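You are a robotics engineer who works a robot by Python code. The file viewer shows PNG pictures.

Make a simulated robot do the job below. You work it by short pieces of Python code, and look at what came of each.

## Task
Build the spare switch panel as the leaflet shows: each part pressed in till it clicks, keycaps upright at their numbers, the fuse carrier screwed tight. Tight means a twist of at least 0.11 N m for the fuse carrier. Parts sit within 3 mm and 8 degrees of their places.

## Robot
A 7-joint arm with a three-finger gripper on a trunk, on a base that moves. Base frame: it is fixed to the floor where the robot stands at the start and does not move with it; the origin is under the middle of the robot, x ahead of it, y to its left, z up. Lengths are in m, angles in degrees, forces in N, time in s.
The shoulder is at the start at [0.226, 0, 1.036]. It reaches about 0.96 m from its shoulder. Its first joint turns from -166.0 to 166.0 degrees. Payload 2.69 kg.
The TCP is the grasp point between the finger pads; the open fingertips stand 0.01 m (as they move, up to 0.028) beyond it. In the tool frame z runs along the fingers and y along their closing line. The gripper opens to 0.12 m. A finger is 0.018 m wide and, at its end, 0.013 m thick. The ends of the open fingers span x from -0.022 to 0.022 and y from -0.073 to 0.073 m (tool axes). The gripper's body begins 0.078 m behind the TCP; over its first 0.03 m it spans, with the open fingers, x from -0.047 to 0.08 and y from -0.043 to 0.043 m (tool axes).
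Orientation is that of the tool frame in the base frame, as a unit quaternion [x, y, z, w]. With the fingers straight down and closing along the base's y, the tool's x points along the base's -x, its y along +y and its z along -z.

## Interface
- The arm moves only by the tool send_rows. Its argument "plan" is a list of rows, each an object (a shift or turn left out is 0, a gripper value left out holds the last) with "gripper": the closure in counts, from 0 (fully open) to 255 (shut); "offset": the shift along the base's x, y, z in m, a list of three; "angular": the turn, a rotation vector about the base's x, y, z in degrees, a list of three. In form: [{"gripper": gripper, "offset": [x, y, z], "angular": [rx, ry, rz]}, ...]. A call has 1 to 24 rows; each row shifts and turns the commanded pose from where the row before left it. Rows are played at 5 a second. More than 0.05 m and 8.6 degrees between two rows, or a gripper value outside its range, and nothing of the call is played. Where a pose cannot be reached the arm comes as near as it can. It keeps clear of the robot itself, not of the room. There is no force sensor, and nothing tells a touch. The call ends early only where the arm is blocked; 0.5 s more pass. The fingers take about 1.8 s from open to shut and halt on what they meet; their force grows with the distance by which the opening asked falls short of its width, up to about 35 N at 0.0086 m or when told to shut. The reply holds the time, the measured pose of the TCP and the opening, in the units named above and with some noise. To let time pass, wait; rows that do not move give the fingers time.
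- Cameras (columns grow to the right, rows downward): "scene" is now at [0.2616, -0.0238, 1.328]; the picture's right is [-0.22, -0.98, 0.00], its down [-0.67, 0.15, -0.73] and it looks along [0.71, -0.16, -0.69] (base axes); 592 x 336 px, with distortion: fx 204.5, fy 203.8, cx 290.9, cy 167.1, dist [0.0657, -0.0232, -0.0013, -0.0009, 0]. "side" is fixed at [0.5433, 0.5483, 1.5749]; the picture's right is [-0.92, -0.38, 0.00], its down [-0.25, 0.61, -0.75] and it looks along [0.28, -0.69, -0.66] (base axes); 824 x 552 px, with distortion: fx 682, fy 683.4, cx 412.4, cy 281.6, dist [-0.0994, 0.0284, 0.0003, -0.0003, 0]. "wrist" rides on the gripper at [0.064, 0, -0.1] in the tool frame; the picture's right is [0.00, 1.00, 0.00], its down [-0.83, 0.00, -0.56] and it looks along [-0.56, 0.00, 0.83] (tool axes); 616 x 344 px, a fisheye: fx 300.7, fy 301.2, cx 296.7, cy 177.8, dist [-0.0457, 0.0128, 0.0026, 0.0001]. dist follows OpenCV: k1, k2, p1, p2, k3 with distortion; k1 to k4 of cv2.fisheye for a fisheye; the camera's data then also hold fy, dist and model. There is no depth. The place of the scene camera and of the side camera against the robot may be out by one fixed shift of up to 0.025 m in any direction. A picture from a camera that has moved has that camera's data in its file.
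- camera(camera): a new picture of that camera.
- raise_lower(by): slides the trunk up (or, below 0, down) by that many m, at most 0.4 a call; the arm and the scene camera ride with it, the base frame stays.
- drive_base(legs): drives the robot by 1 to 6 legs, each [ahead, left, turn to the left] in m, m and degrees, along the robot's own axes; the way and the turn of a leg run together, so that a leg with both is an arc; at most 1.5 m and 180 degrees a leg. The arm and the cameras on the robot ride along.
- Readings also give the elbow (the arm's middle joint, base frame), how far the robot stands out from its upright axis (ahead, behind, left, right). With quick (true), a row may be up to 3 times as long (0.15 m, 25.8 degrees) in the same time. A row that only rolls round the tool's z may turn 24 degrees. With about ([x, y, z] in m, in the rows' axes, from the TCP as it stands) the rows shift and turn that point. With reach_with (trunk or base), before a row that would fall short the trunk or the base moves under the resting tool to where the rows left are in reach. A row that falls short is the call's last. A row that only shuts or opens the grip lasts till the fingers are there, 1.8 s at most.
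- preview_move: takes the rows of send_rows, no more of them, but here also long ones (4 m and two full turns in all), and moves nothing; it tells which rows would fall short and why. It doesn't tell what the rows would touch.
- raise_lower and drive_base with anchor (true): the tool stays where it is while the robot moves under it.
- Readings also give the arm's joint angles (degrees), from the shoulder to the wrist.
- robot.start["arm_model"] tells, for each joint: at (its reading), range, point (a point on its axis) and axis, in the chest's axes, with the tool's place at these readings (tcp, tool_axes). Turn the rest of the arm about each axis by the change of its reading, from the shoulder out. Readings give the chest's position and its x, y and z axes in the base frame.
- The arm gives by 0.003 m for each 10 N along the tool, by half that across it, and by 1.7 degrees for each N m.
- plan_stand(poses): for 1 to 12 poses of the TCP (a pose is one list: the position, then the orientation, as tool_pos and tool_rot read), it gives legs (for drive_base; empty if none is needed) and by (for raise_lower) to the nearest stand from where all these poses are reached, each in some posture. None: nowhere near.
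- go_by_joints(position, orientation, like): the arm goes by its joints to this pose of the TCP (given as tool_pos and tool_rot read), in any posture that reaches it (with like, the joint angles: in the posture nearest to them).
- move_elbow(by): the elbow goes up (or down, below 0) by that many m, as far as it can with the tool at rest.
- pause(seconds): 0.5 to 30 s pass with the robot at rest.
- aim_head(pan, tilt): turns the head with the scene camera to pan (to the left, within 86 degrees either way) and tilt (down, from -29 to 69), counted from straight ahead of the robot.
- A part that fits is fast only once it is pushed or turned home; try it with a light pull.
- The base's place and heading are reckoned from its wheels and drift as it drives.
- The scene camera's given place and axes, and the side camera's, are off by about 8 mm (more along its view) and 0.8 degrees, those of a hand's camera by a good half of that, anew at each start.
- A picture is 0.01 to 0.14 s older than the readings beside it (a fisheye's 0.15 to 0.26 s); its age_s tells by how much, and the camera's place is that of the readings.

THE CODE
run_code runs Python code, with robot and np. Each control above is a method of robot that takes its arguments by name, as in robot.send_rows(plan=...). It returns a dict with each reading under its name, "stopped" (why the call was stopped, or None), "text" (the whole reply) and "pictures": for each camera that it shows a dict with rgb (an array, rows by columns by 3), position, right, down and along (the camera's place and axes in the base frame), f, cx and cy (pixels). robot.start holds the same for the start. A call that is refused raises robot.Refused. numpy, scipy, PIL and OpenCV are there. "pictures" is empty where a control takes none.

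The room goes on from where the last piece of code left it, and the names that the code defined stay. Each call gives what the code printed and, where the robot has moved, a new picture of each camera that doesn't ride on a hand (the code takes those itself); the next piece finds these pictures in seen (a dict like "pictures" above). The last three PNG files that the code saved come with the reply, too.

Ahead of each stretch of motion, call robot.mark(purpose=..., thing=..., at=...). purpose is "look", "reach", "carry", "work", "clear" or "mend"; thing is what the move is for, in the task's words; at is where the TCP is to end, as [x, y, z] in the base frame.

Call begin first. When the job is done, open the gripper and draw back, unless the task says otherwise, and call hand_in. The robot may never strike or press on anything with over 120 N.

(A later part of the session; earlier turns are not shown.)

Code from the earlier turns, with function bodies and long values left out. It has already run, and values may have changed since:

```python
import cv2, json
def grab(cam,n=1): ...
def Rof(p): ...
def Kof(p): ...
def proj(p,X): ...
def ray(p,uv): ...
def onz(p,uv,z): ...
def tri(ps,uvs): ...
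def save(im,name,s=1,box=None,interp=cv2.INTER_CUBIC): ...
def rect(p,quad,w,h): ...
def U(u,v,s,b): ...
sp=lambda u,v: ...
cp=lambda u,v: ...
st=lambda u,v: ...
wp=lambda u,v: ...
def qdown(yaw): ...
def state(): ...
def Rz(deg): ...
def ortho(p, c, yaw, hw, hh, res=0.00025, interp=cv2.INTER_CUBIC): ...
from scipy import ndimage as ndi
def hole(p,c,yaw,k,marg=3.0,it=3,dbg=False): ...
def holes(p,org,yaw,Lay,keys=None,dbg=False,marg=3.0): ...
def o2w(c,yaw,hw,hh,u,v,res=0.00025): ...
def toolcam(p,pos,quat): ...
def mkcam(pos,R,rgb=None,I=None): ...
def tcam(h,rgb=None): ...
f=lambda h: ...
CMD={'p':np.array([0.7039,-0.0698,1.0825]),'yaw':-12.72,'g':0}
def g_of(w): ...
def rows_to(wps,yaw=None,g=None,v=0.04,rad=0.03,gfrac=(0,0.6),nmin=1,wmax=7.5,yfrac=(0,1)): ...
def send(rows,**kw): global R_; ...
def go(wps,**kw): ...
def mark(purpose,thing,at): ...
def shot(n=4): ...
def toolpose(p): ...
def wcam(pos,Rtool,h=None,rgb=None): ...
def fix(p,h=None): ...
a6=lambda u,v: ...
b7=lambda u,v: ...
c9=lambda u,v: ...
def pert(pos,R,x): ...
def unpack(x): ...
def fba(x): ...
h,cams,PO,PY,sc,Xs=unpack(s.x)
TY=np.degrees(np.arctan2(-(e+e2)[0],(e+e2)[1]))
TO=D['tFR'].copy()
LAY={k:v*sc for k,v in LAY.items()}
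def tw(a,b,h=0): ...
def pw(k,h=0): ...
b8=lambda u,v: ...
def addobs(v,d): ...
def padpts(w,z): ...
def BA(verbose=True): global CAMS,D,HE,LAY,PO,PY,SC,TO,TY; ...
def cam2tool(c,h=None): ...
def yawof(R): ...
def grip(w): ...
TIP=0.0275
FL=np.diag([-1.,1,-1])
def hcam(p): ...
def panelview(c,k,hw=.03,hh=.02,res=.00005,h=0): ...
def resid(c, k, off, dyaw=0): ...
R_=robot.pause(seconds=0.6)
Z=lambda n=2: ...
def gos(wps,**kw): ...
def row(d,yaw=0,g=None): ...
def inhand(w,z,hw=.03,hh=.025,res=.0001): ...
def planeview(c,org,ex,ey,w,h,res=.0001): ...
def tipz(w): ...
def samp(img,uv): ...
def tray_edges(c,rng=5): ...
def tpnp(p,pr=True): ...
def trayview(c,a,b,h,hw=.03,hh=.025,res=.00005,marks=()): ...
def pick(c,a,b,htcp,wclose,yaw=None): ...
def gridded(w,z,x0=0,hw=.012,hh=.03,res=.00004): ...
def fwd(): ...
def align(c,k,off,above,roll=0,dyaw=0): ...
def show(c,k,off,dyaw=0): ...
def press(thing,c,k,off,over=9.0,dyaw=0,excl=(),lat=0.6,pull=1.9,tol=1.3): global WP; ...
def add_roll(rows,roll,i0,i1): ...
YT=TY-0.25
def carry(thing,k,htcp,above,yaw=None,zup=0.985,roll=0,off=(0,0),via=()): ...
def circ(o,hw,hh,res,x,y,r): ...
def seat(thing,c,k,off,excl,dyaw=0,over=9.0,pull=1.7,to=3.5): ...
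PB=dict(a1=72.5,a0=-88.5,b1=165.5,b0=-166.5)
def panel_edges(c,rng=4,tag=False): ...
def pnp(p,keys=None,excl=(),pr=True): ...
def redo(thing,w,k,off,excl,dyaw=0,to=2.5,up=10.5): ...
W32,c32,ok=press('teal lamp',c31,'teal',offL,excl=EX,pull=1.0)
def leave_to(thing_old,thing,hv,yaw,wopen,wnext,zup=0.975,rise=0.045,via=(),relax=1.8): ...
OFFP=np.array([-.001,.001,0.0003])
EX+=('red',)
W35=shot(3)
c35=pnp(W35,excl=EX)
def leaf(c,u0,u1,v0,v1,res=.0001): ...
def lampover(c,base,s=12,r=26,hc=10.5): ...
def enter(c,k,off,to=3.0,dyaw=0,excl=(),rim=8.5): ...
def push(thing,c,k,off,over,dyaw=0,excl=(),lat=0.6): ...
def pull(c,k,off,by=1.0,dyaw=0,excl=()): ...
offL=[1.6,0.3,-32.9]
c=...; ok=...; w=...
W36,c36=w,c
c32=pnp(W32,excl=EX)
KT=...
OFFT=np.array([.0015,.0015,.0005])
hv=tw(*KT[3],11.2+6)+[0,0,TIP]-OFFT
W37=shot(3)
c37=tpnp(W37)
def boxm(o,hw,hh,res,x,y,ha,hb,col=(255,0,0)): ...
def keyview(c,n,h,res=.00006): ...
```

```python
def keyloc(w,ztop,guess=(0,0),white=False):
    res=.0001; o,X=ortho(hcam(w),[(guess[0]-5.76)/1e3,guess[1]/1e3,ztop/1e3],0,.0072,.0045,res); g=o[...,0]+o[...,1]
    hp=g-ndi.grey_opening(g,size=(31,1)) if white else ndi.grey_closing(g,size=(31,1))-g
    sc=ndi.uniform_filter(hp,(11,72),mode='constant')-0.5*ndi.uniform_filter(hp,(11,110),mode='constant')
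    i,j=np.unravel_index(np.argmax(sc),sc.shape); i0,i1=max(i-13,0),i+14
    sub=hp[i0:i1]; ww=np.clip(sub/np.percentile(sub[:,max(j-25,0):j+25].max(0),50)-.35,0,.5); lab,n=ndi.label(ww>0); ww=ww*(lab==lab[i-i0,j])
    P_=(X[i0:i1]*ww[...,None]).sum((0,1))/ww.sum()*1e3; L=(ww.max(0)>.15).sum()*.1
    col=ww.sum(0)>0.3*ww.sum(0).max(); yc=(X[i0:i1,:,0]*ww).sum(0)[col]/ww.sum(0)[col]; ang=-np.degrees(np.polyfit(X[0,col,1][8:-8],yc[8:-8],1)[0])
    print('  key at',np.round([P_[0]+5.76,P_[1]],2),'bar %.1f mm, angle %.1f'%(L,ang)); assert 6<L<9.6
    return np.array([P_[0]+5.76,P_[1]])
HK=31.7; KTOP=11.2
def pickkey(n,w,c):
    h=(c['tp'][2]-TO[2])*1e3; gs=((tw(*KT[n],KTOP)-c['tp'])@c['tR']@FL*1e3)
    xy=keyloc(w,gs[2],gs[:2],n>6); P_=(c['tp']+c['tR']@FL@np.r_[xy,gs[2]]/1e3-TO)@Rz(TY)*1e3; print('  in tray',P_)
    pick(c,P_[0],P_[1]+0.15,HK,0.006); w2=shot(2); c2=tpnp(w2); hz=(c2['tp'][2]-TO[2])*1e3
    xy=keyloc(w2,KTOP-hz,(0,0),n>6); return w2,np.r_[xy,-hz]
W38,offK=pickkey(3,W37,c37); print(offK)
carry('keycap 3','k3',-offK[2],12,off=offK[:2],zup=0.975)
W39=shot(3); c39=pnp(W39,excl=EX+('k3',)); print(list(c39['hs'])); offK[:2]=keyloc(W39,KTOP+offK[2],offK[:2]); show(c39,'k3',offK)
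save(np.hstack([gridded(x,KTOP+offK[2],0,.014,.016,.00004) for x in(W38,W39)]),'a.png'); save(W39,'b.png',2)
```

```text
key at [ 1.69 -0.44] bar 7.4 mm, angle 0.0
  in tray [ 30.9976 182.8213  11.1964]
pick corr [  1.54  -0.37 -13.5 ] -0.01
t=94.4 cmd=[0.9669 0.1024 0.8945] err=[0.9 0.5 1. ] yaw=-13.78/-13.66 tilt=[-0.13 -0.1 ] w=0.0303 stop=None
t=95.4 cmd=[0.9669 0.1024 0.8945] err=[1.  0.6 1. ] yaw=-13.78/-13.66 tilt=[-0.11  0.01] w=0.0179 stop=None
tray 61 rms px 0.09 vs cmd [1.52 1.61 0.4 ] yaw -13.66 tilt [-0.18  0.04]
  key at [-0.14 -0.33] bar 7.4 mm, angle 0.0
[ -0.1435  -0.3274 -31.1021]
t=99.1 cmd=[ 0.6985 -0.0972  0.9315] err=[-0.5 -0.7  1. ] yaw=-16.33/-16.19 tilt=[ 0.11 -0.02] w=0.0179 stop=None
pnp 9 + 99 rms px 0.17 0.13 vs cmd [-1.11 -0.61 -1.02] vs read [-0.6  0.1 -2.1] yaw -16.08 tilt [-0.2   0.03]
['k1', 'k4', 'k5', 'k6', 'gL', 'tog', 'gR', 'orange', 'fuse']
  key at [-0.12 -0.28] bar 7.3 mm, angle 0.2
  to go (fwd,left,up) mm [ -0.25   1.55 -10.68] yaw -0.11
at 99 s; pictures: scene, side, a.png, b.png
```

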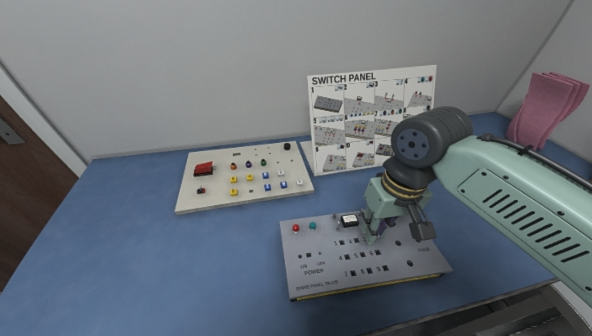

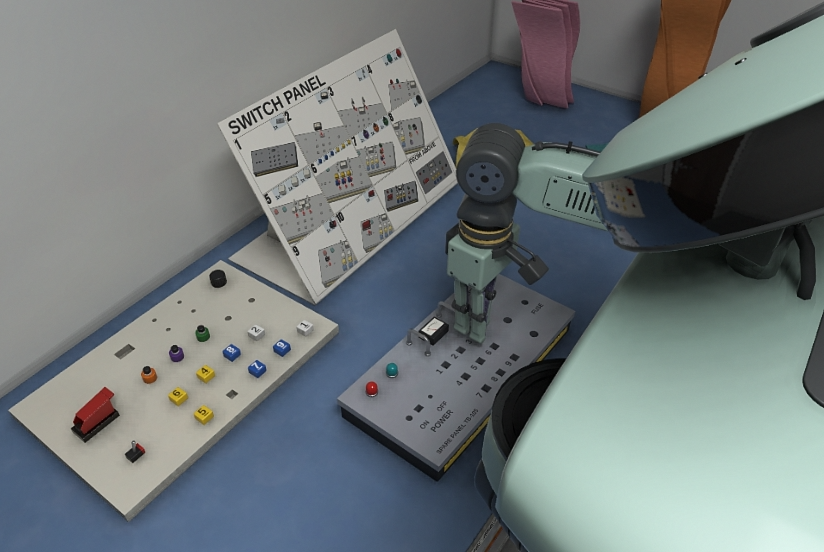

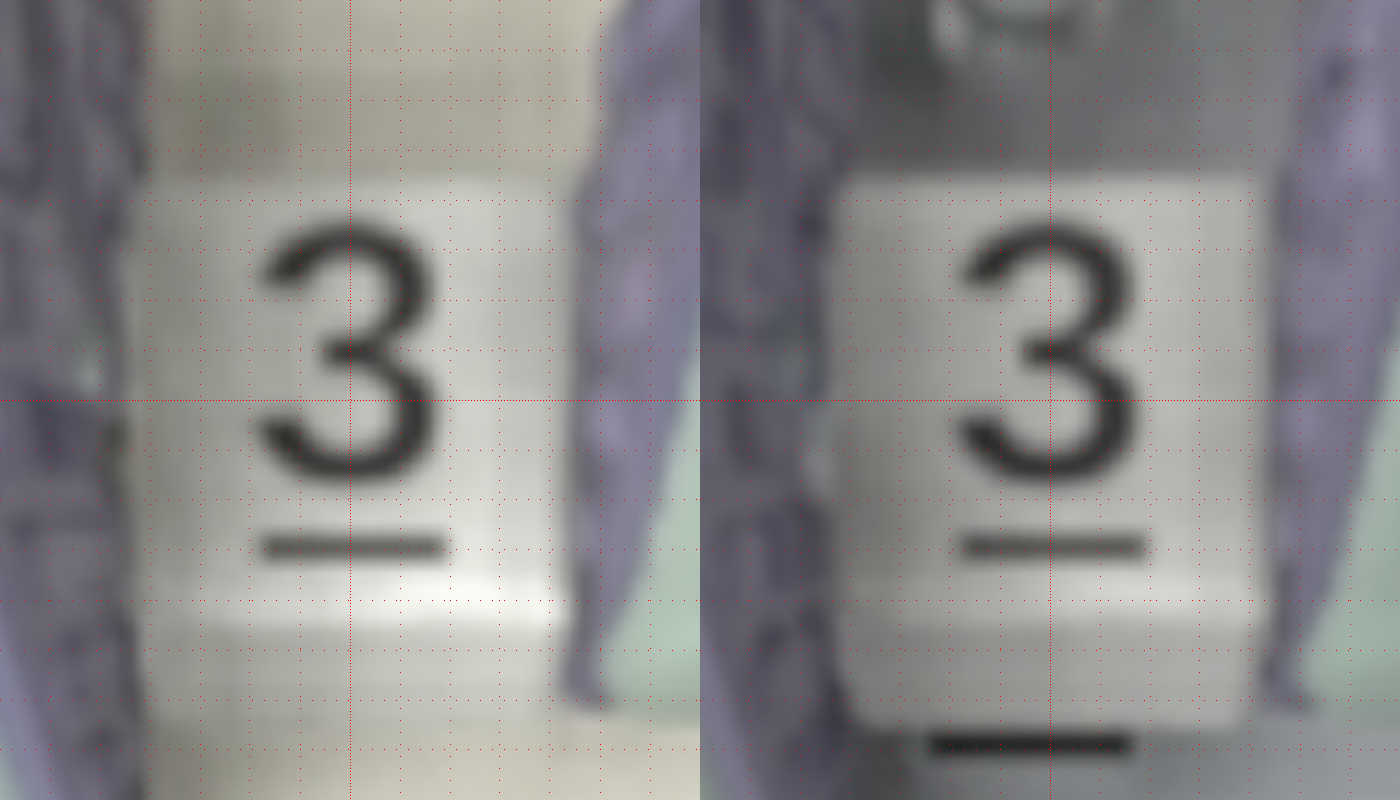

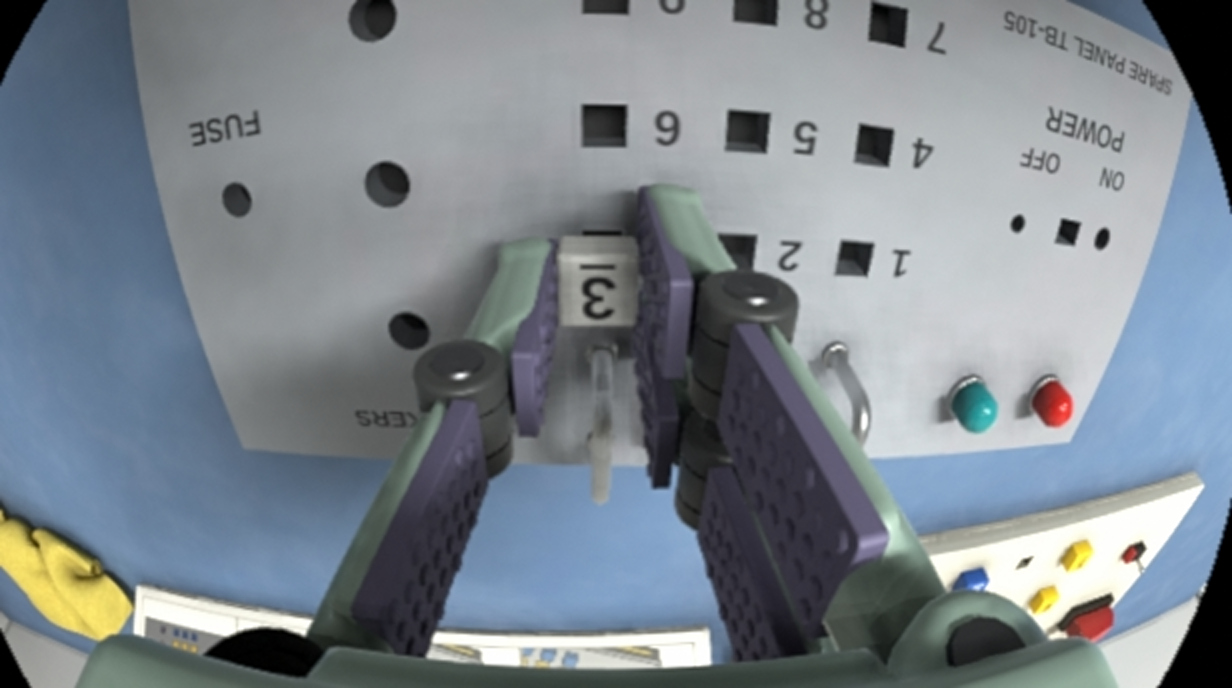

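```python
def seat(thing,c,k,off,excl,dyaw=0,over=7.5,by=1.0,to=3.0,rim=8.5):
    global WP
    w,c,ok=enter(c,k,off,to,dyaw,excl,rim)
    if not ok: print('NOT IN'); return w,c,False
    w,c,d=push(thing,c,k,off,over,dyaw,excl); WP=w
    if d[2]<-1.2: print('NOT HOME?'); return w,c,False
    return pull(c,k,off,by,dyaw,excl)
offK[:2]+=[.1,.15]; EX+=('k3',)
w,c,ok=seat('keycap 3',c39,'k3',offK,EX)
keyloc(w,KTOP+offK[2],offK[:2])
```

```text
t=100.6 cmd=[ 0.6985 -0.0958  0.9238] err=[-0.  -0.7  0.9] yaw=-16.21/-16.30 tilt=[ 0.08 -0.24] w=0.0179 stop=None
pnp 10 + 97 rms px 0.16 0.13 vs cmd [-1.3   0.05  0.02] vs read [-1.3  0.8 -0.9] yaw -16.13 tilt [-0.19 -0.17]
  to go (fwd,left,up) mm [ 0.33 -0.48 -4.04] yaw -0.06
t=101.9 cmd=[ 0.6986 -0.0961  0.9123] err=[ 0.3 -0.   7.7] yaw=-16.21/-16.30 tilt=[ 0.18 -0.37] w=0.0179 stop=None
pnp 10 + 93 rms px 0.15 0.12 vs cmd [-1.34 -0.17  7.57] vs read [-1.6 -0.2 -0.2] yaw -16.09 tilt [-0.09 -0.21]
  to go (fwd,left,up) mm [ 0.05  0.03 -0.07] yaw -0.11
t=103.0 cmd=[ 0.6986 -0.0961  0.9208] err=[ 0.4 -0.  -0.8] yaw=-16.21/-16.30 tilt=[-0.03 -0.23] w=0.0179 stop=None
pnp 10 + 95 rms px 0.15 0.10 vs cmd [-1.22 -0.15 -1.01] vs read [-1.6 -0.1 -0.2] yaw -16.09 tilt [-0.34 -0.23]
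  moved in pull [-0.01 -0.   -0.01] HOLDS
  key at [-0.13 -0.26] bar 7.3 mm, angle -0.0
at 103 s; pictures: scene, side
```

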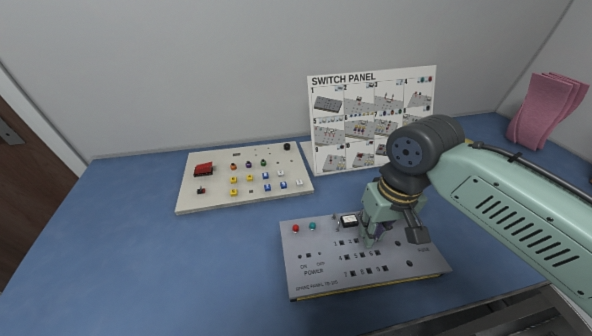

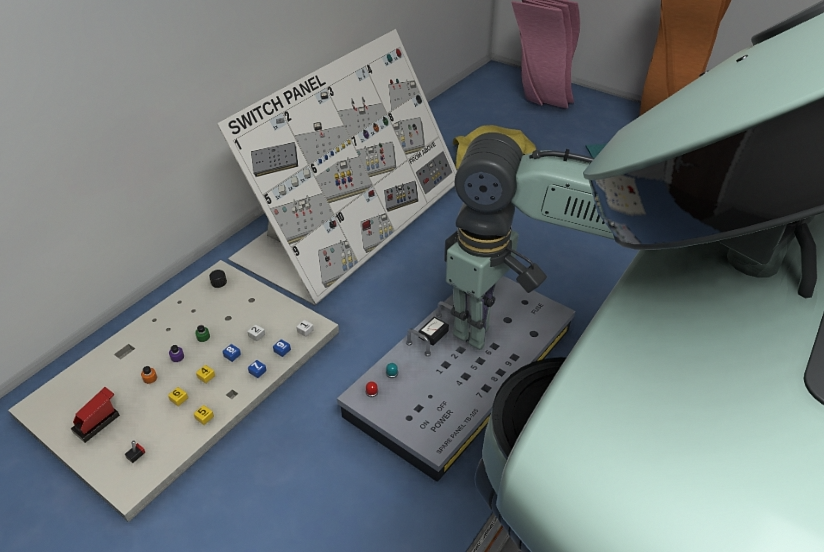

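```python
KT={n:(a+.6,b+.2) for n,(a,b) in KT.items()}
def do_key(n,prev,wopen):
    global EX,OFFP,offK,WH,WK,cK,okK
    name='keycap %d'%n; k='k%d'%n
    hv=tw(*KT[n],11.2+6)+[0,0,TIP]-OFFT
    leave_to(prev,name,hv,YT,wopen,0.031,zup=0.98)
    w=shot(2); c=tpnp(w); w2,offK=pickkey(n,w,c)
    assert 0.0165<R_['width']<0.0195
    offK[:2]+=[.1,.15]
    carry(name,k,-offK[2],12.5,off=offK[:2],zup=0.98)
    EX+=(k,); WH=shot(2); c=pnp(WH,excl=EX); xy=keyloc(WH,KTOP+offK[2],offK[:2],n>6)+[.1,.15]
    assert np.abs(xy-offK[:2]).max()<0.5 and len(c['hs'])>=2
    offK[:2]=xy; d=show(c,k,offK); OFFP=0.4*OFFP+0.6*(c['tp']-CMD['p'])*[1,1,.3]
    assert np.abs(d[:2]).max()<3 and d[2]<-9.5
    WK,cK,okK=seat(name,c,k,offK,EX)
    save(WK,'a.png',2)
    return okK
OFFP=np.array([-.0012,0,0])
print(do_key(2,'keycap 3',0.026))
```

```text
t=104.6 cmd=[ 0.6986 -0.0961  0.929 ] err=[1.1 0.2 2. ] yaw=-16.21/-16.30 tilt=[0.15 0.21] w=0.0261 stop=None
t=107.6 cmd=[ 0.9927 -0.0023  0.908 ] err=[-0.6  1.2 -1. ] yaw=-13.67/-13.65 tilt=[0.24 0.09] w=0.0312 stop=None
tray 117 rms px 0.19 vs cmd [-0.9   2.59  0.15] yaw -13.34 tilt [-0.13  0.09]
  key at [ 4.91 -1.49] bar 4.5 mm, angle 0.4
Traceback (most recent call last):
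  File "code51", line 20, in <module>
    print(do_key(2,'keycap 3',0.026))
          ~~~~~~^^^^^^^^^^^^^^^^^^^^
  File "code51", line 8, in do_key
    w=shot(2); c=tpnp(w); w2,offK=pickkey(n,w,c)
                                  ~~~~~~~^^^^^^^
  File "code49", line 15, in pickkey
    xy=keyloc(w,gs[2],gs[:2],n>6); P_=(c['tp']+c['tR']@FL@np.r_[xy,gs[2]]/1e3-TO)@Rz(TY)*1e3; print('  in tray',P_)
  File "code49", line 10, in keyloc
    print('  key at',np.round([P_[0]+5.76,P_[1]],2),'bar %.1f mm, angle %.1f'%(L,ang)); assert 6<L<9.6
                                                                                               ^^^^^^^
AssertionError
at 108 s; pictures: scene, side
```

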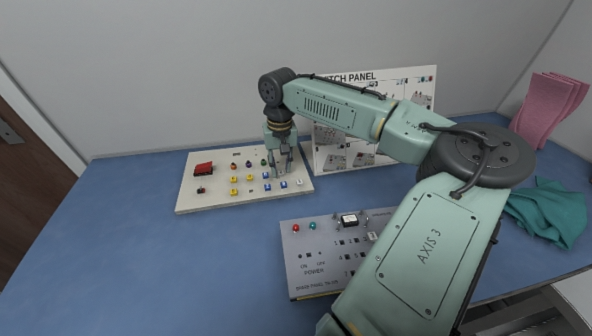

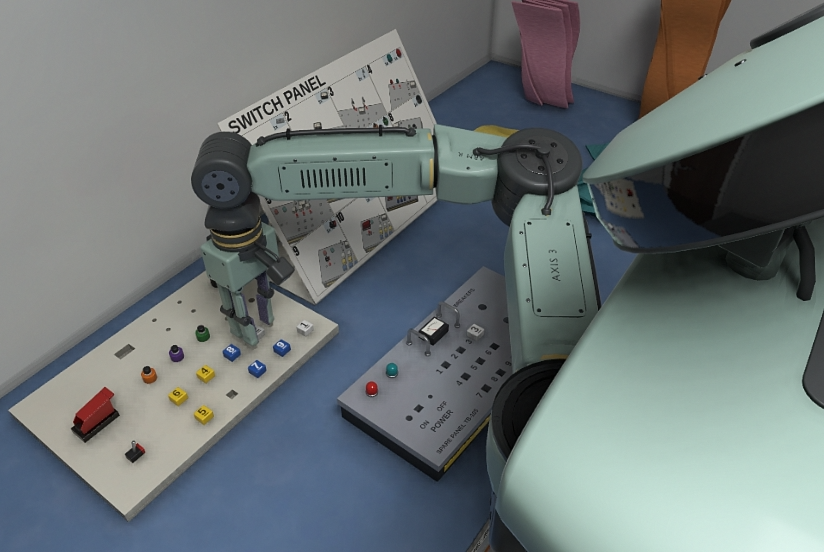

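```python
def keyloc(w,ztop,guess=(0,0),white=False):
    res=.0001; o,X=ortho(hcam(w),[(guess[0]-5.76)/1e3,guess[1]/1e3,ztop/1e3],0,.0072,.0045,res); g=o[...,0]+o[...,1]
    hp=g-ndi.grey_opening(g,size=(31,1)) if white else ndi.grey_closing(g,size=(31,1))-g
    sc=ndi.uniform_filter(hp,(9,72),mode='constant'); sc[:33]=0; sc[60:]=0
    i,j=np.unravel_index(np.argmax(sc),sc.shape); i0,i1=max(i-11,0),i+12
    sub=hp[i0:i1]; ww=np.clip(sub/np.percentile(sub[:,max(j-25,0):j+25].max(0),50)-.35,0,.5); lab,n=ndi.label(ww>0); ww=ww*(lab==lab[i-i0,j])
    P_=(X[i0:i1]*ww[...,None]).sum((0,1))/ww.sum()*1e3; L=(ww.max(0)>.15).sum()*.1
    col=ww.sum(0)>0.3*ww.sum(0).max(); yc=(X[i0:i1,:,0]*ww).sum(0)[col]/ww.sum(0)[col]; ang=-np.degrees(np.polyfit(X[0,col,1][8:-8],yc[8:-8],1)[0])
    print('  key at',np.round([P_[0]+5.76,P_[1]],2),'guess',np.round(guess,1),'bar %.1f mm, angle %.1f'%(L,ang)); assert 6<L<9.6
    return np.array([P_[0]+5.76,P_[1]])
w=shot(2); c=tpnp(w); gs=((tw(*KT[2],KTOP)-c['tp'])@c['tR']@FL*1e3); print(gs)
save(gridded(w,gs[2],0,.016,.016,.00004),'a.png')
keyloc(w,gs[2],gs[:2])
```

```text
tray 118 rms px 0.19 vs cmd [-0.89  2.6   0.15] yaw -13.34 tilt [-0.13  0.08]
[  2.6624  -0.5476 -33.1402]
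  key at [ 1.76 -0.46] guess [ 2.7 -0.5] bar 7.3 mm, angle 0.0
at 108 s; pictures: a.png
```

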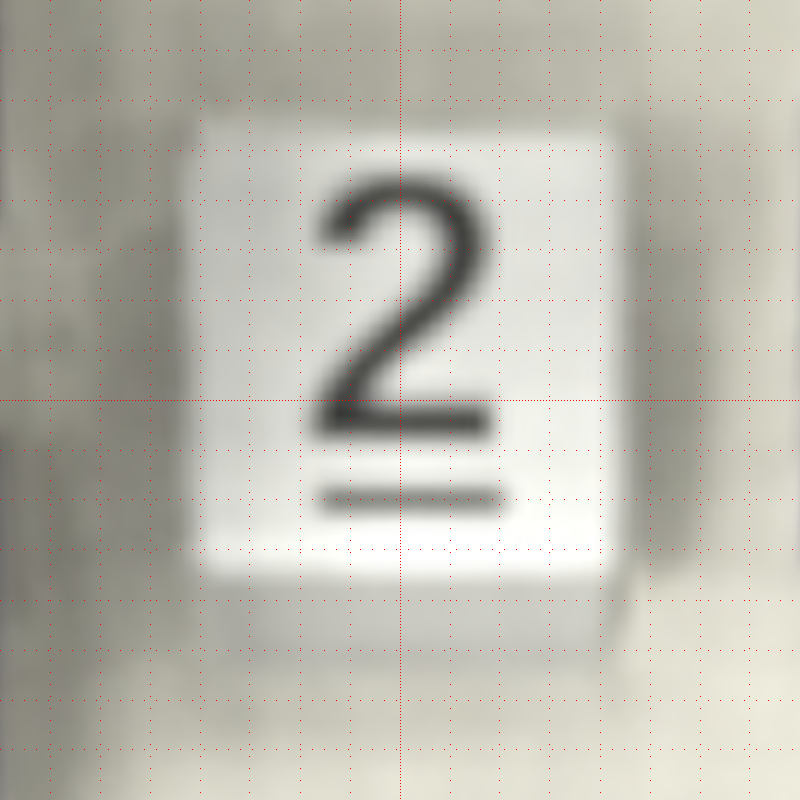

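```python
for n in(2,8,4,6): KT[n]=(KT[n][0]-.8,KT[n][1])
def key_rest(n):
    global EX,OFFP,offK,WH,WK,cK,okK,OFFT
    name='keycap %d'%n; k='k%d'%n
    w=shot(2); c=tpnp(w); OFFT=0.5*OFFT+0.5*(c['tp']-CMD['p']); w2,offK=pickkey(n,w,c)
    assert 0.0165<R_['width']<0.0195
    offK[:2]+=[.1,.15]
    carry(name,k,-offK[2],12.5,off=offK[:2],zup=0.98)
    EX+=(k,); WH=shot(2); c=pnp(WH,excl=EX); xy=keyloc(WH,KTOP+offK[2],offK[:2],n>6)+[.1,.15]
    assert np.abs(xy-offK[:2]).max()<0.5 and len(c['hs'])>=2
    offK[:2]=xy; d=show(c,k,offK); OFFP=0.4*OFFP+0.6*(c['tp']-CMD['p'])*[1,1,.3]
    assert np.abs(d[:2]).max()<3 and d[2]<-9.5
    WK,cK,okK=seat(name,c,k,offK,EX)
    save(WK,'a.png',2)
    return okK
def do_key(n,prev,wopen):
    hv=tw(*KT[n],11.2+6)+[0,0,TIP]-OFFT
    leave_to(prev,'keycap %d'%n,hv,YT,wopen,0.031,zup=0.98)
    return key_rest(n)
print(key_rest(2))
```

```text
tray 117 rms px 0.17 vs cmd [-0.9   2.6   0.15] yaw -13.35 tilt [-0.13  0.08]
  key at [ 1.77 -0.46] guess [ 1.9 -0.5] bar 7.3 mm, angle 0.1
  in tray [80.2899 86.4813 11.2004]
pick corr [  1.68  -0.28 -12.65] -0.05
t=108.5 cmd=[ 0.9943 -0.0029  0.8954] err=[0.7 0.2 0.4] yaw=-13.67/-13.70 tilt=[0.24 0.09] w=0.0312 stop=None
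t=109.5 cmd=[ 0.9943 -0.0029  0.8954] err=[0.6 1.6 1.8] yaw=-13.67/-13.70 tilt=[0.24 0.09] w=0.0181 stop=None
tray 99 rms px 0.22 vs cmd [0.82 2.99 0.68] yaw -13.31 tilt [-0.08  0.08]
  key at [-1.48 -0.31] guess [0 0] bar 7.4 mm, angle -0.0
t=113.0 cmd=[ 0.7093 -0.0641  0.9334] err=[1.2 1.2 1.1] yaw=-16.32/-16.19 tilt=[-0.08  0.24] w=0.0181 stop=None
pnp 9 + 102 rms px 0.12 0.13 vs cmd [-0.57  0.15 -0.53] vs read [-1.8 -1.  -1.6] yaw -16.09 tilt [-0.24  0.24]
  key at [-1.47 -0.26] guess [-1.4 -0.2] bar 7.5 mm, angle -0.1
  to go (fwd,left,up) mm [ -0.41  -0.46 -11.98] yaw -0.11
t=114.7 cmd=[ 0.7088 -0.0644  0.9244] err=[0.2 0.1 0.5] yaw=-16.32/-16.30 tilt=[-0.08  0.24] w=0.0181 stop=None
pnp 9 + 93 rms px 0.18 0.11 vs cmd [-0.83  0.55 -0.7 ] vs read [-1.   0.5 -1.2] yaw -16.10 tilt [-0.26  0.28]
  to go (fwd,left,up) mm [ 0.38 -0.33 -2.83] yaw -0.09
t=116.0 cmd=[ 0.709  -0.0646  0.9134] err=[0.4 0.8 8.8] yaw=-16.32/-16.30 tilt=[ 0.1  -0.13] w=0.0181 stop=None
pnp 10 + 95 rms px 0.32 0.14 vs cmd [-0.8   0.67  7.51] vs read [-1.2 -0.2 -1.3] yaw -16.14 tilt [-0.19 -0.05]
  to go (fwd,left,up) mm [ 0.07 -0.08 -0.01] yaw -0.05
t=117.1 cmd=[ 0.709  -0.0646  0.9219] err=[0.3 0.7 0.3] yaw=-16.33/-16.30 tilt=[-0.11  0.02] w=0.0181 stop=None
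pnp 8 + 93 rms px 0.15 0.12 vs cmd [-0.79  0.55 -0.97] vs read [-1.1 -0.2 -1.3] yaw -16.11 tilt [-0.21  0.14]
  moved in pull [ 0.01 -0.01  0.03] HOLDS
True
at 117 s; pictures: scene, side, a.png
```

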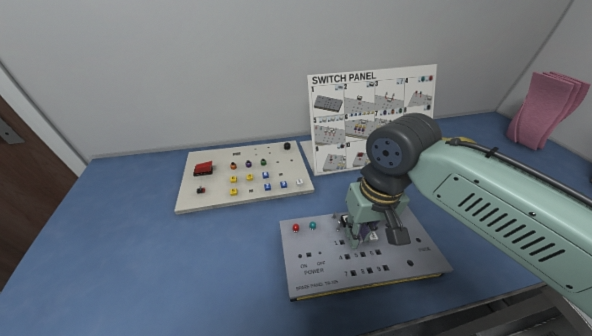

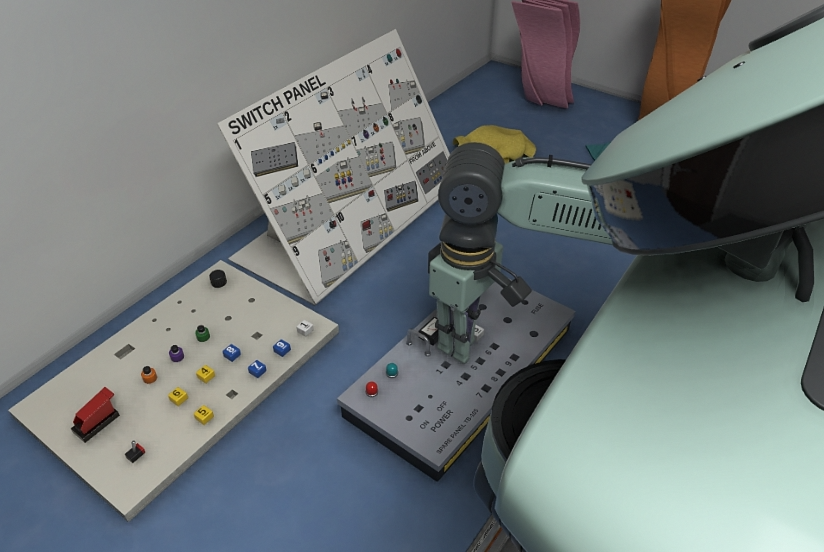

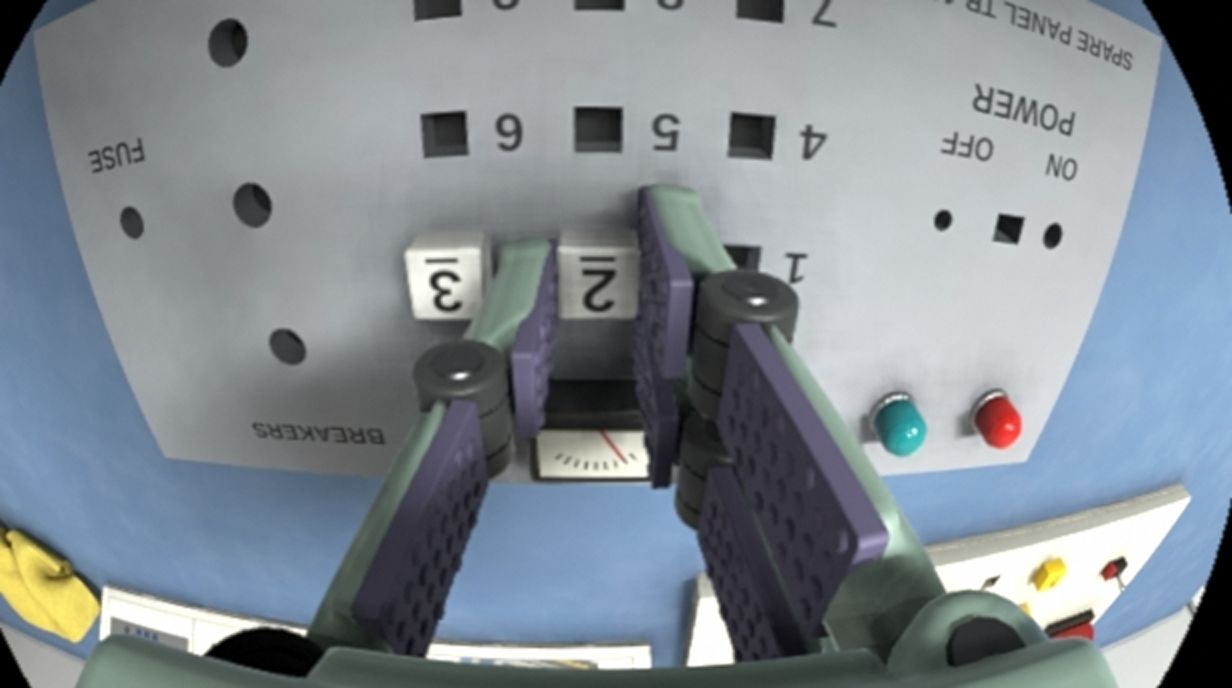

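```python
print(do_key(1,'keycap 2',0.0212))
```

```text
t=118.5 cmd=[ 0.709  -0.0646  0.9301] err=[-0.2  1.6  0.6] yaw=-16.33/-16.30 tilt=[0. 0.] w=0.0212 stop=None
t=120.9 cmd=[ 0.9337 -0.0378  0.9082] err=[0.2 3.3 0.2] yaw=-13.89/-13.65 tilt=[ 0.1  -0.13] w=0.0311 stop=None
tray 96 rms px 0.12 vs cmd [2.77 3.09 0.52] yaw -13.60 tilt [-0.33 -0.06]
  key at [-1.61 -1.83] guess [-2.  -1.5] bar 7.5 mm, angle 0.4
  in tray [31.1646 38.0805 11.1988]
pick corr [ -1.8   -1.76 -13.19] 0.2
t=121.9 cmd=[ 0.9316 -0.0391  0.895 ] err=[-1.2  0.6 -0.5] yaw=-13.55/-13.45 tilt=[ 0.1  -0.13] w=0.0311 stop=None
t=122.9 cmd=[ 0.9316 -0.0391  0.895 ] err=[ 0.7  1.8 -0. ] yaw=-13.55/-13.45 tilt=[ 0.11 -0.01] w=0.0181 stop=None
tray 52 rms px 0.13 vs cmd [ 1.56  2.23 -0.17] yaw -13.13 tilt [-0.18 -0.07]
  key at [ 1.22 -0.32] guess [0 0] bar 7.5 mm, angle -0.2
t=126.0 cmd=[ 0.7159 -0.0307  0.9323] err=[-0.6  1.8 -0.1] yaw=-16.21/-16.19 tilt=[0. 0.] w=0.0181 stop=None
pnp 11 + 97 rms px 0.27 0.15 vs cmd [-1.9   1.83 -0.56] vs read [-1.3  0.1 -0.5] yaw -16.03 tilt [-0.18 -0.07]
  key at [ 1.21 -0.38] guess [ 1.3 -0.2] bar 7.5 mm, angle -0.5
  to go (fwd,left,up) mm [  1.61  -1.26 -12.04] yaw -0.16
t=127.7 cmd=[ 0.7171 -0.0323  0.9232] err=[-0.3  2.4 -0.5] yaw=-16.10/-16.36 tilt=[-0.24 -0.08] w=0.0181 stop=None
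pnp 11 + 89 rms px 0.27 0.17 vs cmd [-1.72  1.92 -0.26] vs read [-1.4 -0.5  0.3] yaw -16.01 tilt [-0.37 -0.06]
  to go (fwd,left,up) mm [-0.04 -0.11 -3.3 ] yaw -0.18
t=129.0 cmd=[ 0.717  -0.0324  0.9122] err=[-0.7  1.5  7.7] yaw=-16.10/-16.36 tilt=[-0.26 -0.19] w=0.0181 stop=None
pnp 11 + 91 rms px 0.27 0.17 vs cmd [-2.16  1.95  8.06] vs read [-1.4  0.5  0.3] yaw -15.99 tilt [-0.27 -0.22]
  to go (fwd,left,up) mm [ 0.33  0.12 -0.56] yaw -0.21
t=130.1 cmd=[ 0.717  -0.0324  0.9212] err=[-0.6  1.4 -1.3] yaw=-16.10/-16.36 tilt=[-0.49 -0.16] w=0.0181 stop=None
pnp 11 + 89 rms px 0.28 0.15 vs cmd [-2.02  1.84 -0.95] vs read [-1.4  0.5  0.4] yaw -16.01 tilt [-0.53  0.01]
  moved in pull [-0.01  0.02  0.04] HOLDS
True
at 130 s; pictures: scene, side, a.png
```

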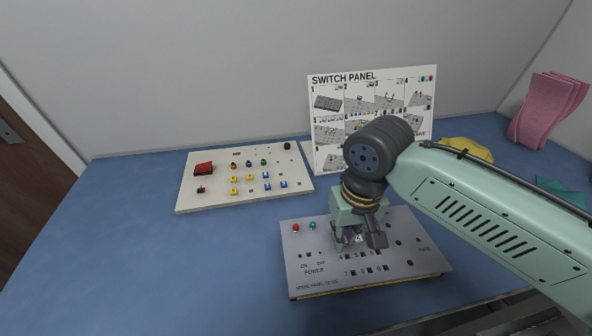

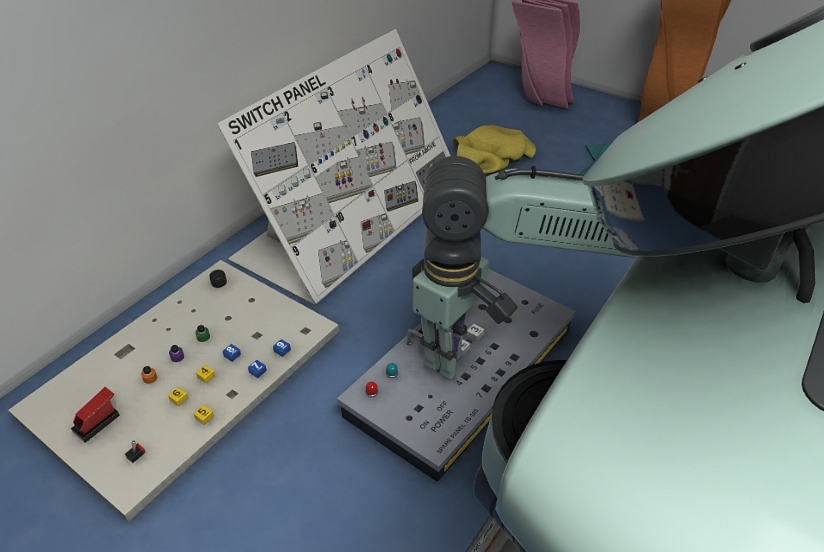

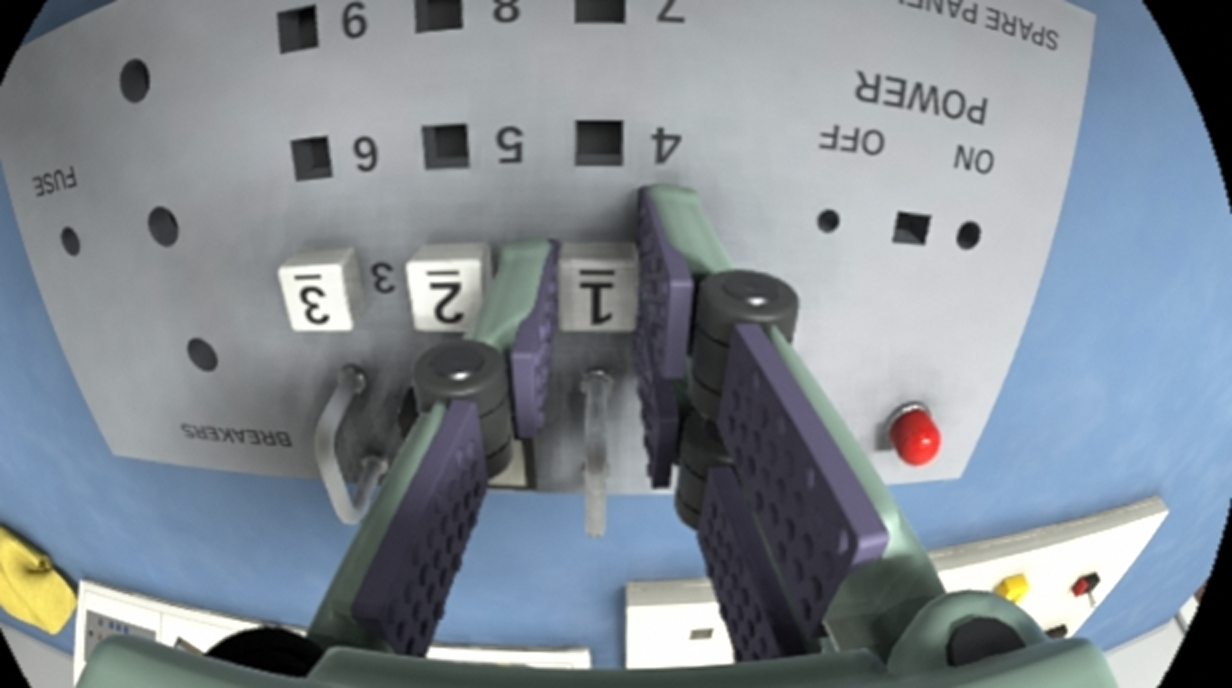

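```python
for cc in(cK,c39):
    print({k:np.round(((onz(cc,uv,PO[2])-PO)@Rz(PY)*1e3)[:2],2).tolist() for k,uv in cc['hs'].items()})
LAY['k7']=np.array([-64.25,34.15]);LAY['k8']=np.array([-64.25,0.08]);LAY['k9']=np.array([-64.25,-33.98]);LAY['purple']=np.array([-62.25,-88.0])
OFFP=np.array([-.0012,0,0])
print(do_key(6,'keycap 1',0.0212))
```

```text
{'k4': [-32.03, 34.23], 'k5': [-32.09, 0.14], 'k6': [-32.08, -34.0], 'k9': [-64.22, -33.89], 'gL': [-16.04, 132.57], 'tog': [-16.11, 113.47], 'gR': [-16.06, 89.36], 'green': [24.07, -88.09], 'orange': [-19.1, -88.04], 'purple': [-62.17, -87.91], 'fuse': [-19.21, -135.0]}
{'k1': [-0.07, 34.13], 'k4': [-32.05, 34.17], 'k5': [-32.12, 0.07], 'k6': [-32.0, -34.03], 'gL': [-16.02, 132.54], 'tog': [-16.06, 113.49], 'gR': [-16.04, 89.36], 'orange': [-18.98, -88.11], 'fuse': [-19.0, -135.16]}
t=131.5 cmd=[ 0.717  -0.0324  0.9294] err=[1.7 0.9 0.6] yaw=-16.21/-16.36 tilt=[ 0.08 -0.24] w=0.0213 stop=None
t=134.8 cmd=[1.0256 0.1373 0.9081] err=[ 1.1 -0.2  1.4] yaw=-14.01/-13.65 tilt=[-0.11  0.01] w=0.0312 stop=None
tray 101 rms px 0.08 vs cmd [1.29 1.83 0.97] yaw -13.71 tilt [-0.43  0.01]
  key at [-0.05  0.36] guess [0.3 0.8] bar 7.4 mm, angle 0.4
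  in tray [ 80.2368 230.4381  11.2034]
pick corr [ -0.3    0.46 -13.55] 0.31
t=135.8 cmd=[1.0254 0.1379 0.8945] err=[1.7 0.7 3. ] yaw=-13.55/-13.34 tilt=[-0.23  0.03] w=0.0312 stop=None
t=136.7 cmd=[1.0254 0.1379 0.8945] err=[1.6 0.6 2.9] yaw=-13.55/-13.34 tilt=[-0.11  0.01] w=0.0181 stop=None
tray 99 rms px 0.08 vs cmd [0.83 2.63 2.  ] yaw -13.22 tilt [-0.42  0.  ]
  key at [ 0.97 -0.37] guess [0 0] bar 7.5 mm, angle -0.4
t=141.0 cmd=[ 0.6666 -0.087   0.9339] err=[1.2 1.3 1.6] yaw=-16.10/-16.19 tilt=[0.24 0.08] w=0.0181 stop=None
pnp 9 + 104 rms px 0.20 0.12 vs cmd [-1.37  1.19  0.49] vs read [-2.6 -0.1 -1.1] yaw -16.03 tilt [-0.12  0.15]
  key at [ 0.99 -0.41] guess [ 1.1 -0.2] bar 7.6 mm, angle -0.5
  to go (fwd,left,up) mm [  0.57  -1.13 -12.98] yaw -0.16
t=142.7 cmd=[ 0.6669 -0.0883  0.9239] err=[1.6 0.8 0.9] yaw=-16.10/-16.35 tilt=[-0.08  0.24] w=0.0181 stop=None
pnp 9 + 104 rms px 0.21 0.11 vs cmd [-0.7   1.08 -0.6 ] vs read [-2.3  0.3 -1.5] yaw -16.05 tilt [-0.3   0.23]
  to go (fwd,left,up) mm [-0.57 -0.1  -1.91] yaw -0.15
t=144.0 cmd=[ 0.6665 -0.0882  0.9139] err=[1.  1.6 8.3] yaw=-16.10/-16.35 tilt=[ 0.11 -0.02] w=0.0181 stop=None
pnp 9 + 97 rms px 0.22 0.12 vs cmd [-0.91  1.06  7.01] vs read [-1.9 -0.6 -1.3] yaw -16.04 tilt [-0.19  0.01]
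  to go (fwd,left,up) mm [-0.12  0.14  0.48] yaw -0.15
t=145.1 cmd=[ 0.6665 -0.0882  0.9219] err=[1.  1.6 0.3] yaw=-16.10/-16.35 tilt=[0. 0.] w=0.0181 stop=None
pnp 9 + 101 rms px 0.21 0.13 vs cmd [-0.88  1.04 -0.99] vs read [-1.9 -0.6 -1.3] yaw -16.03 tilt [-0.2   0.06]
  moved in pull [0.02 0.01 0.  ] HOLDS
True
at 145 s; pictures: scene, side, a.png
```

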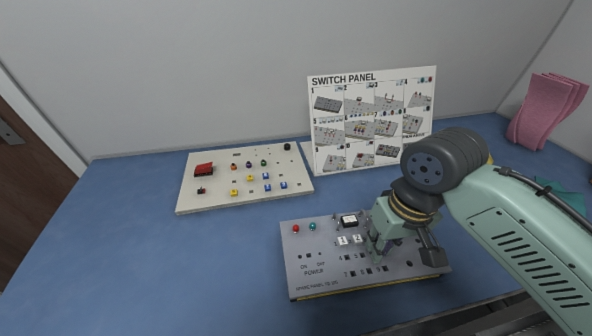

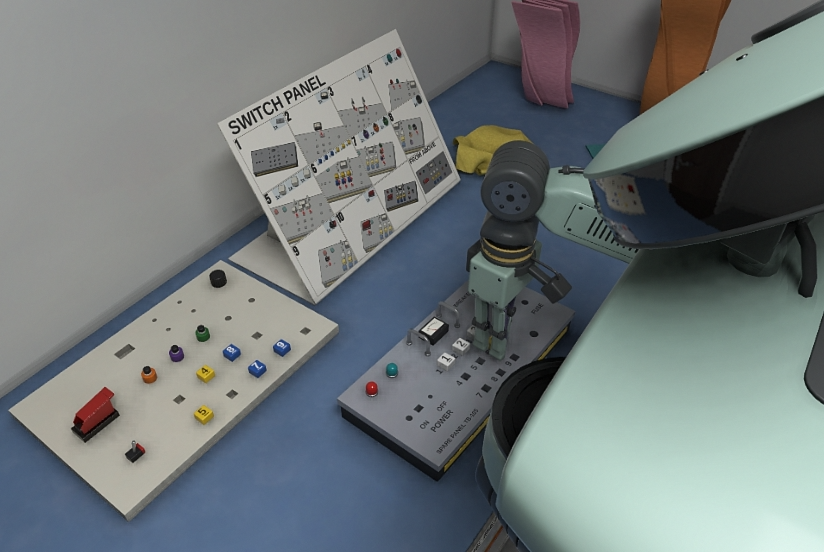

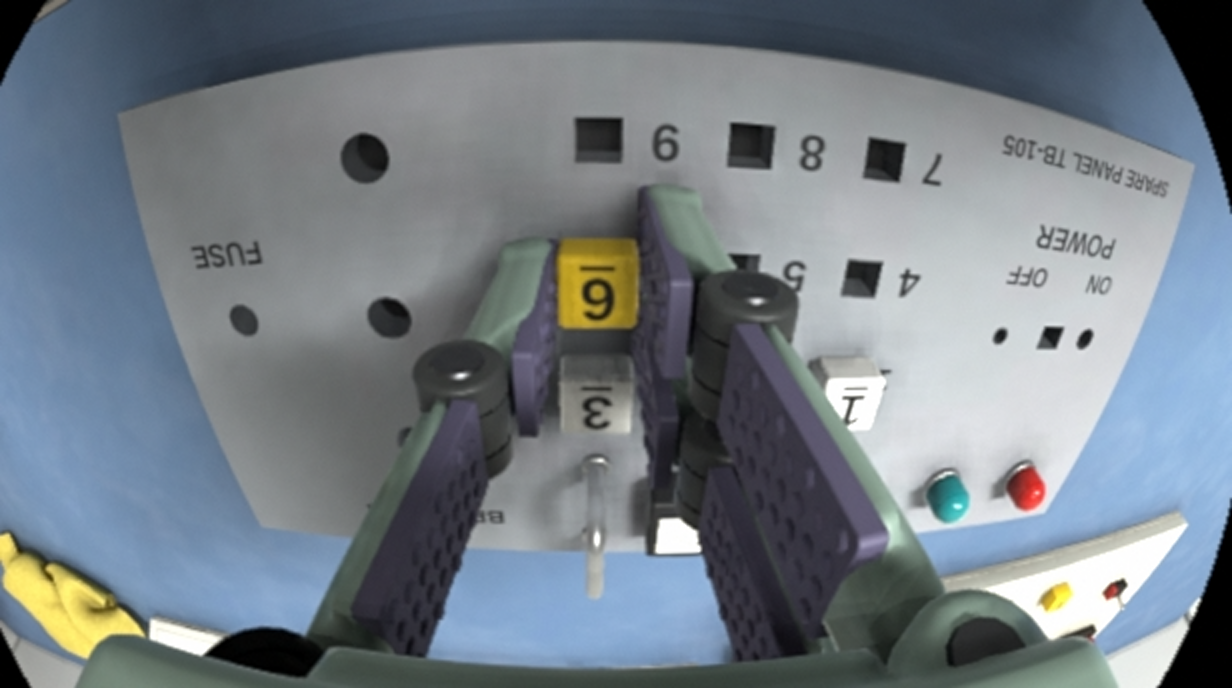

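```python
print(R_['joint angles'],R_['elbow'])
PB['a0']=-86.5; X,n,u,t=panel_edges(cK,7); L=(onz(cK,u,PO[2])-PO)@Rz(PY)*1e3; m=t=='a0'; print(m.sum(),np.round(L[m,0],1))
if m.sum()>5: PB['a0']=float(np.median(L[m,0]))
print(PB)
print(do_key(5,'keycap 6',0.0212))
```

```text
[119.7, 91.4, -68.1, 135.9, 107.0, -104.0, 22.1] [0.3167, -0.0885, 1.0616]
0 []
{'a1': 74.44076843500945, 'a0': -86.5, 'b1': 165.87736414262258, 'b0': -165.24610936983154}
t=146.5 cmd=[ 0.6665 -0.0882  0.9301] err=[1.1 0.9 2. ] yaw=-16.21/-16.35 tilt=[0. 0.] w=0.0213 stop=None
t=150.0 cmd=[0.9774 0.1492 0.9078] err=[ 1.1 -0.2  0.5] yaw=-13.67/-13.65 tilt=[-0.13 -0.1 ] w=0.0313 stop=None
tray 56 rms px 0.08 vs cmd [0.83 1.28 0.63] yaw -13.30 tilt [-0.54 -0.01]
  key at [0.8  0.85] guess [0.7 1.1] bar 7.4 mm, angle -0.2
  in tray [ 31.1384 230.6358  11.1994]
pick corr [  0.49   0.92 -12.93] -0.1
t=151.3 cmd=[0.9781 0.15   0.8949] err=[1.2 0.9 1.3] yaw=-13.67/-13.75 tilt=[-0.13 -0.1 ] w=0.0313 stop=None
t=152.2 cmd=[0.9781 0.15   0.8949] err=[1.3 0.9 1.2] yaw=-13.67/-13.75 tilt=[-0.13 -0.1 ] w=0.018 stop=None
tray 41 rms px 0.06 vs cmd [1.13 1.77 0.61] yaw -13.31 tilt [-0.45  0.02]
  key at [-0.57 -0.25] guess [0 0] bar 7.3 mm, angle -0.1
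t=156.2 cmd=[ 0.6777 -0.0556  0.9327] err=[-0.2  1.4  1.1] yaw=-16.44/-16.19 tilt=[-0.23  0.03] w=0.018 stop=None
pnp 10 + 99 rms px 0.17 0.15 vs cmd [-1.44  1.29 -1.2 ] vs read [-1.2 -0.1 -2.3] yaw -16.19 tilt [-0.3   0.18]
  key at [-0.56 -0.28] guess [-0.5 -0.1] bar 7.4 mm, angle -0.1
  to go (fwd,left,up) mm [  0.46  -0.54 -11.22] yaw -0.00
t=157.9 cmd=[ 0.678  -0.0562  0.9245] err=[-0.2  1.7  1.9] yaw=-16.21/-16.20 tilt=[-0.31  0.28] w=0.018 stop=None
pnp 10 + 99 rms px 0.21 0.13 vs cmd [-1.03  1.49  0.2 ] vs read [-0.8 -0.2 -1.7] yaw -15.98 tilt [-0.38  0.31]
  to go (fwd,left,up) mm [-0.27 -0.36 -4.4 ] yaw -0.21
t=159.2 cmd=[ 0.6778 -0.0564  0.9128] err=[1.  1.5 8.2] yaw=-16.21/-16.20 tilt=[-0.13 -0.1 ] w=0.018 stop=None
pnp 10 + 98 rms px 0.22 0.10 vs cmd [-1.3   1.54  7.66] vs read [-2.3  0.1 -0.5] yaw -16.14 tilt [-0.39  0.04]
  to go (fwd,left,up) mm [ 0.13  0.02 -0.16] yaw -0.05
t=160.3 cmd=[ 0.6778 -0.0564  0.9215] err=[ 1.1  1.5 -0.5] yaw=-16.21/-16.20 tilt=[-0.23  0.03] w=0.018 stop=None
pnp 10 + 100 rms px 0.21 0.11 vs cmd [-1.25  1.56 -0.99] vs read [-2.4  0.1 -0.5] yaw -16.07 tilt [-0.47  0.02]
  moved in pull [0.   0.01 0.01] HOLDS
True
at 160 s; pictures: scene, side, a.png
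```

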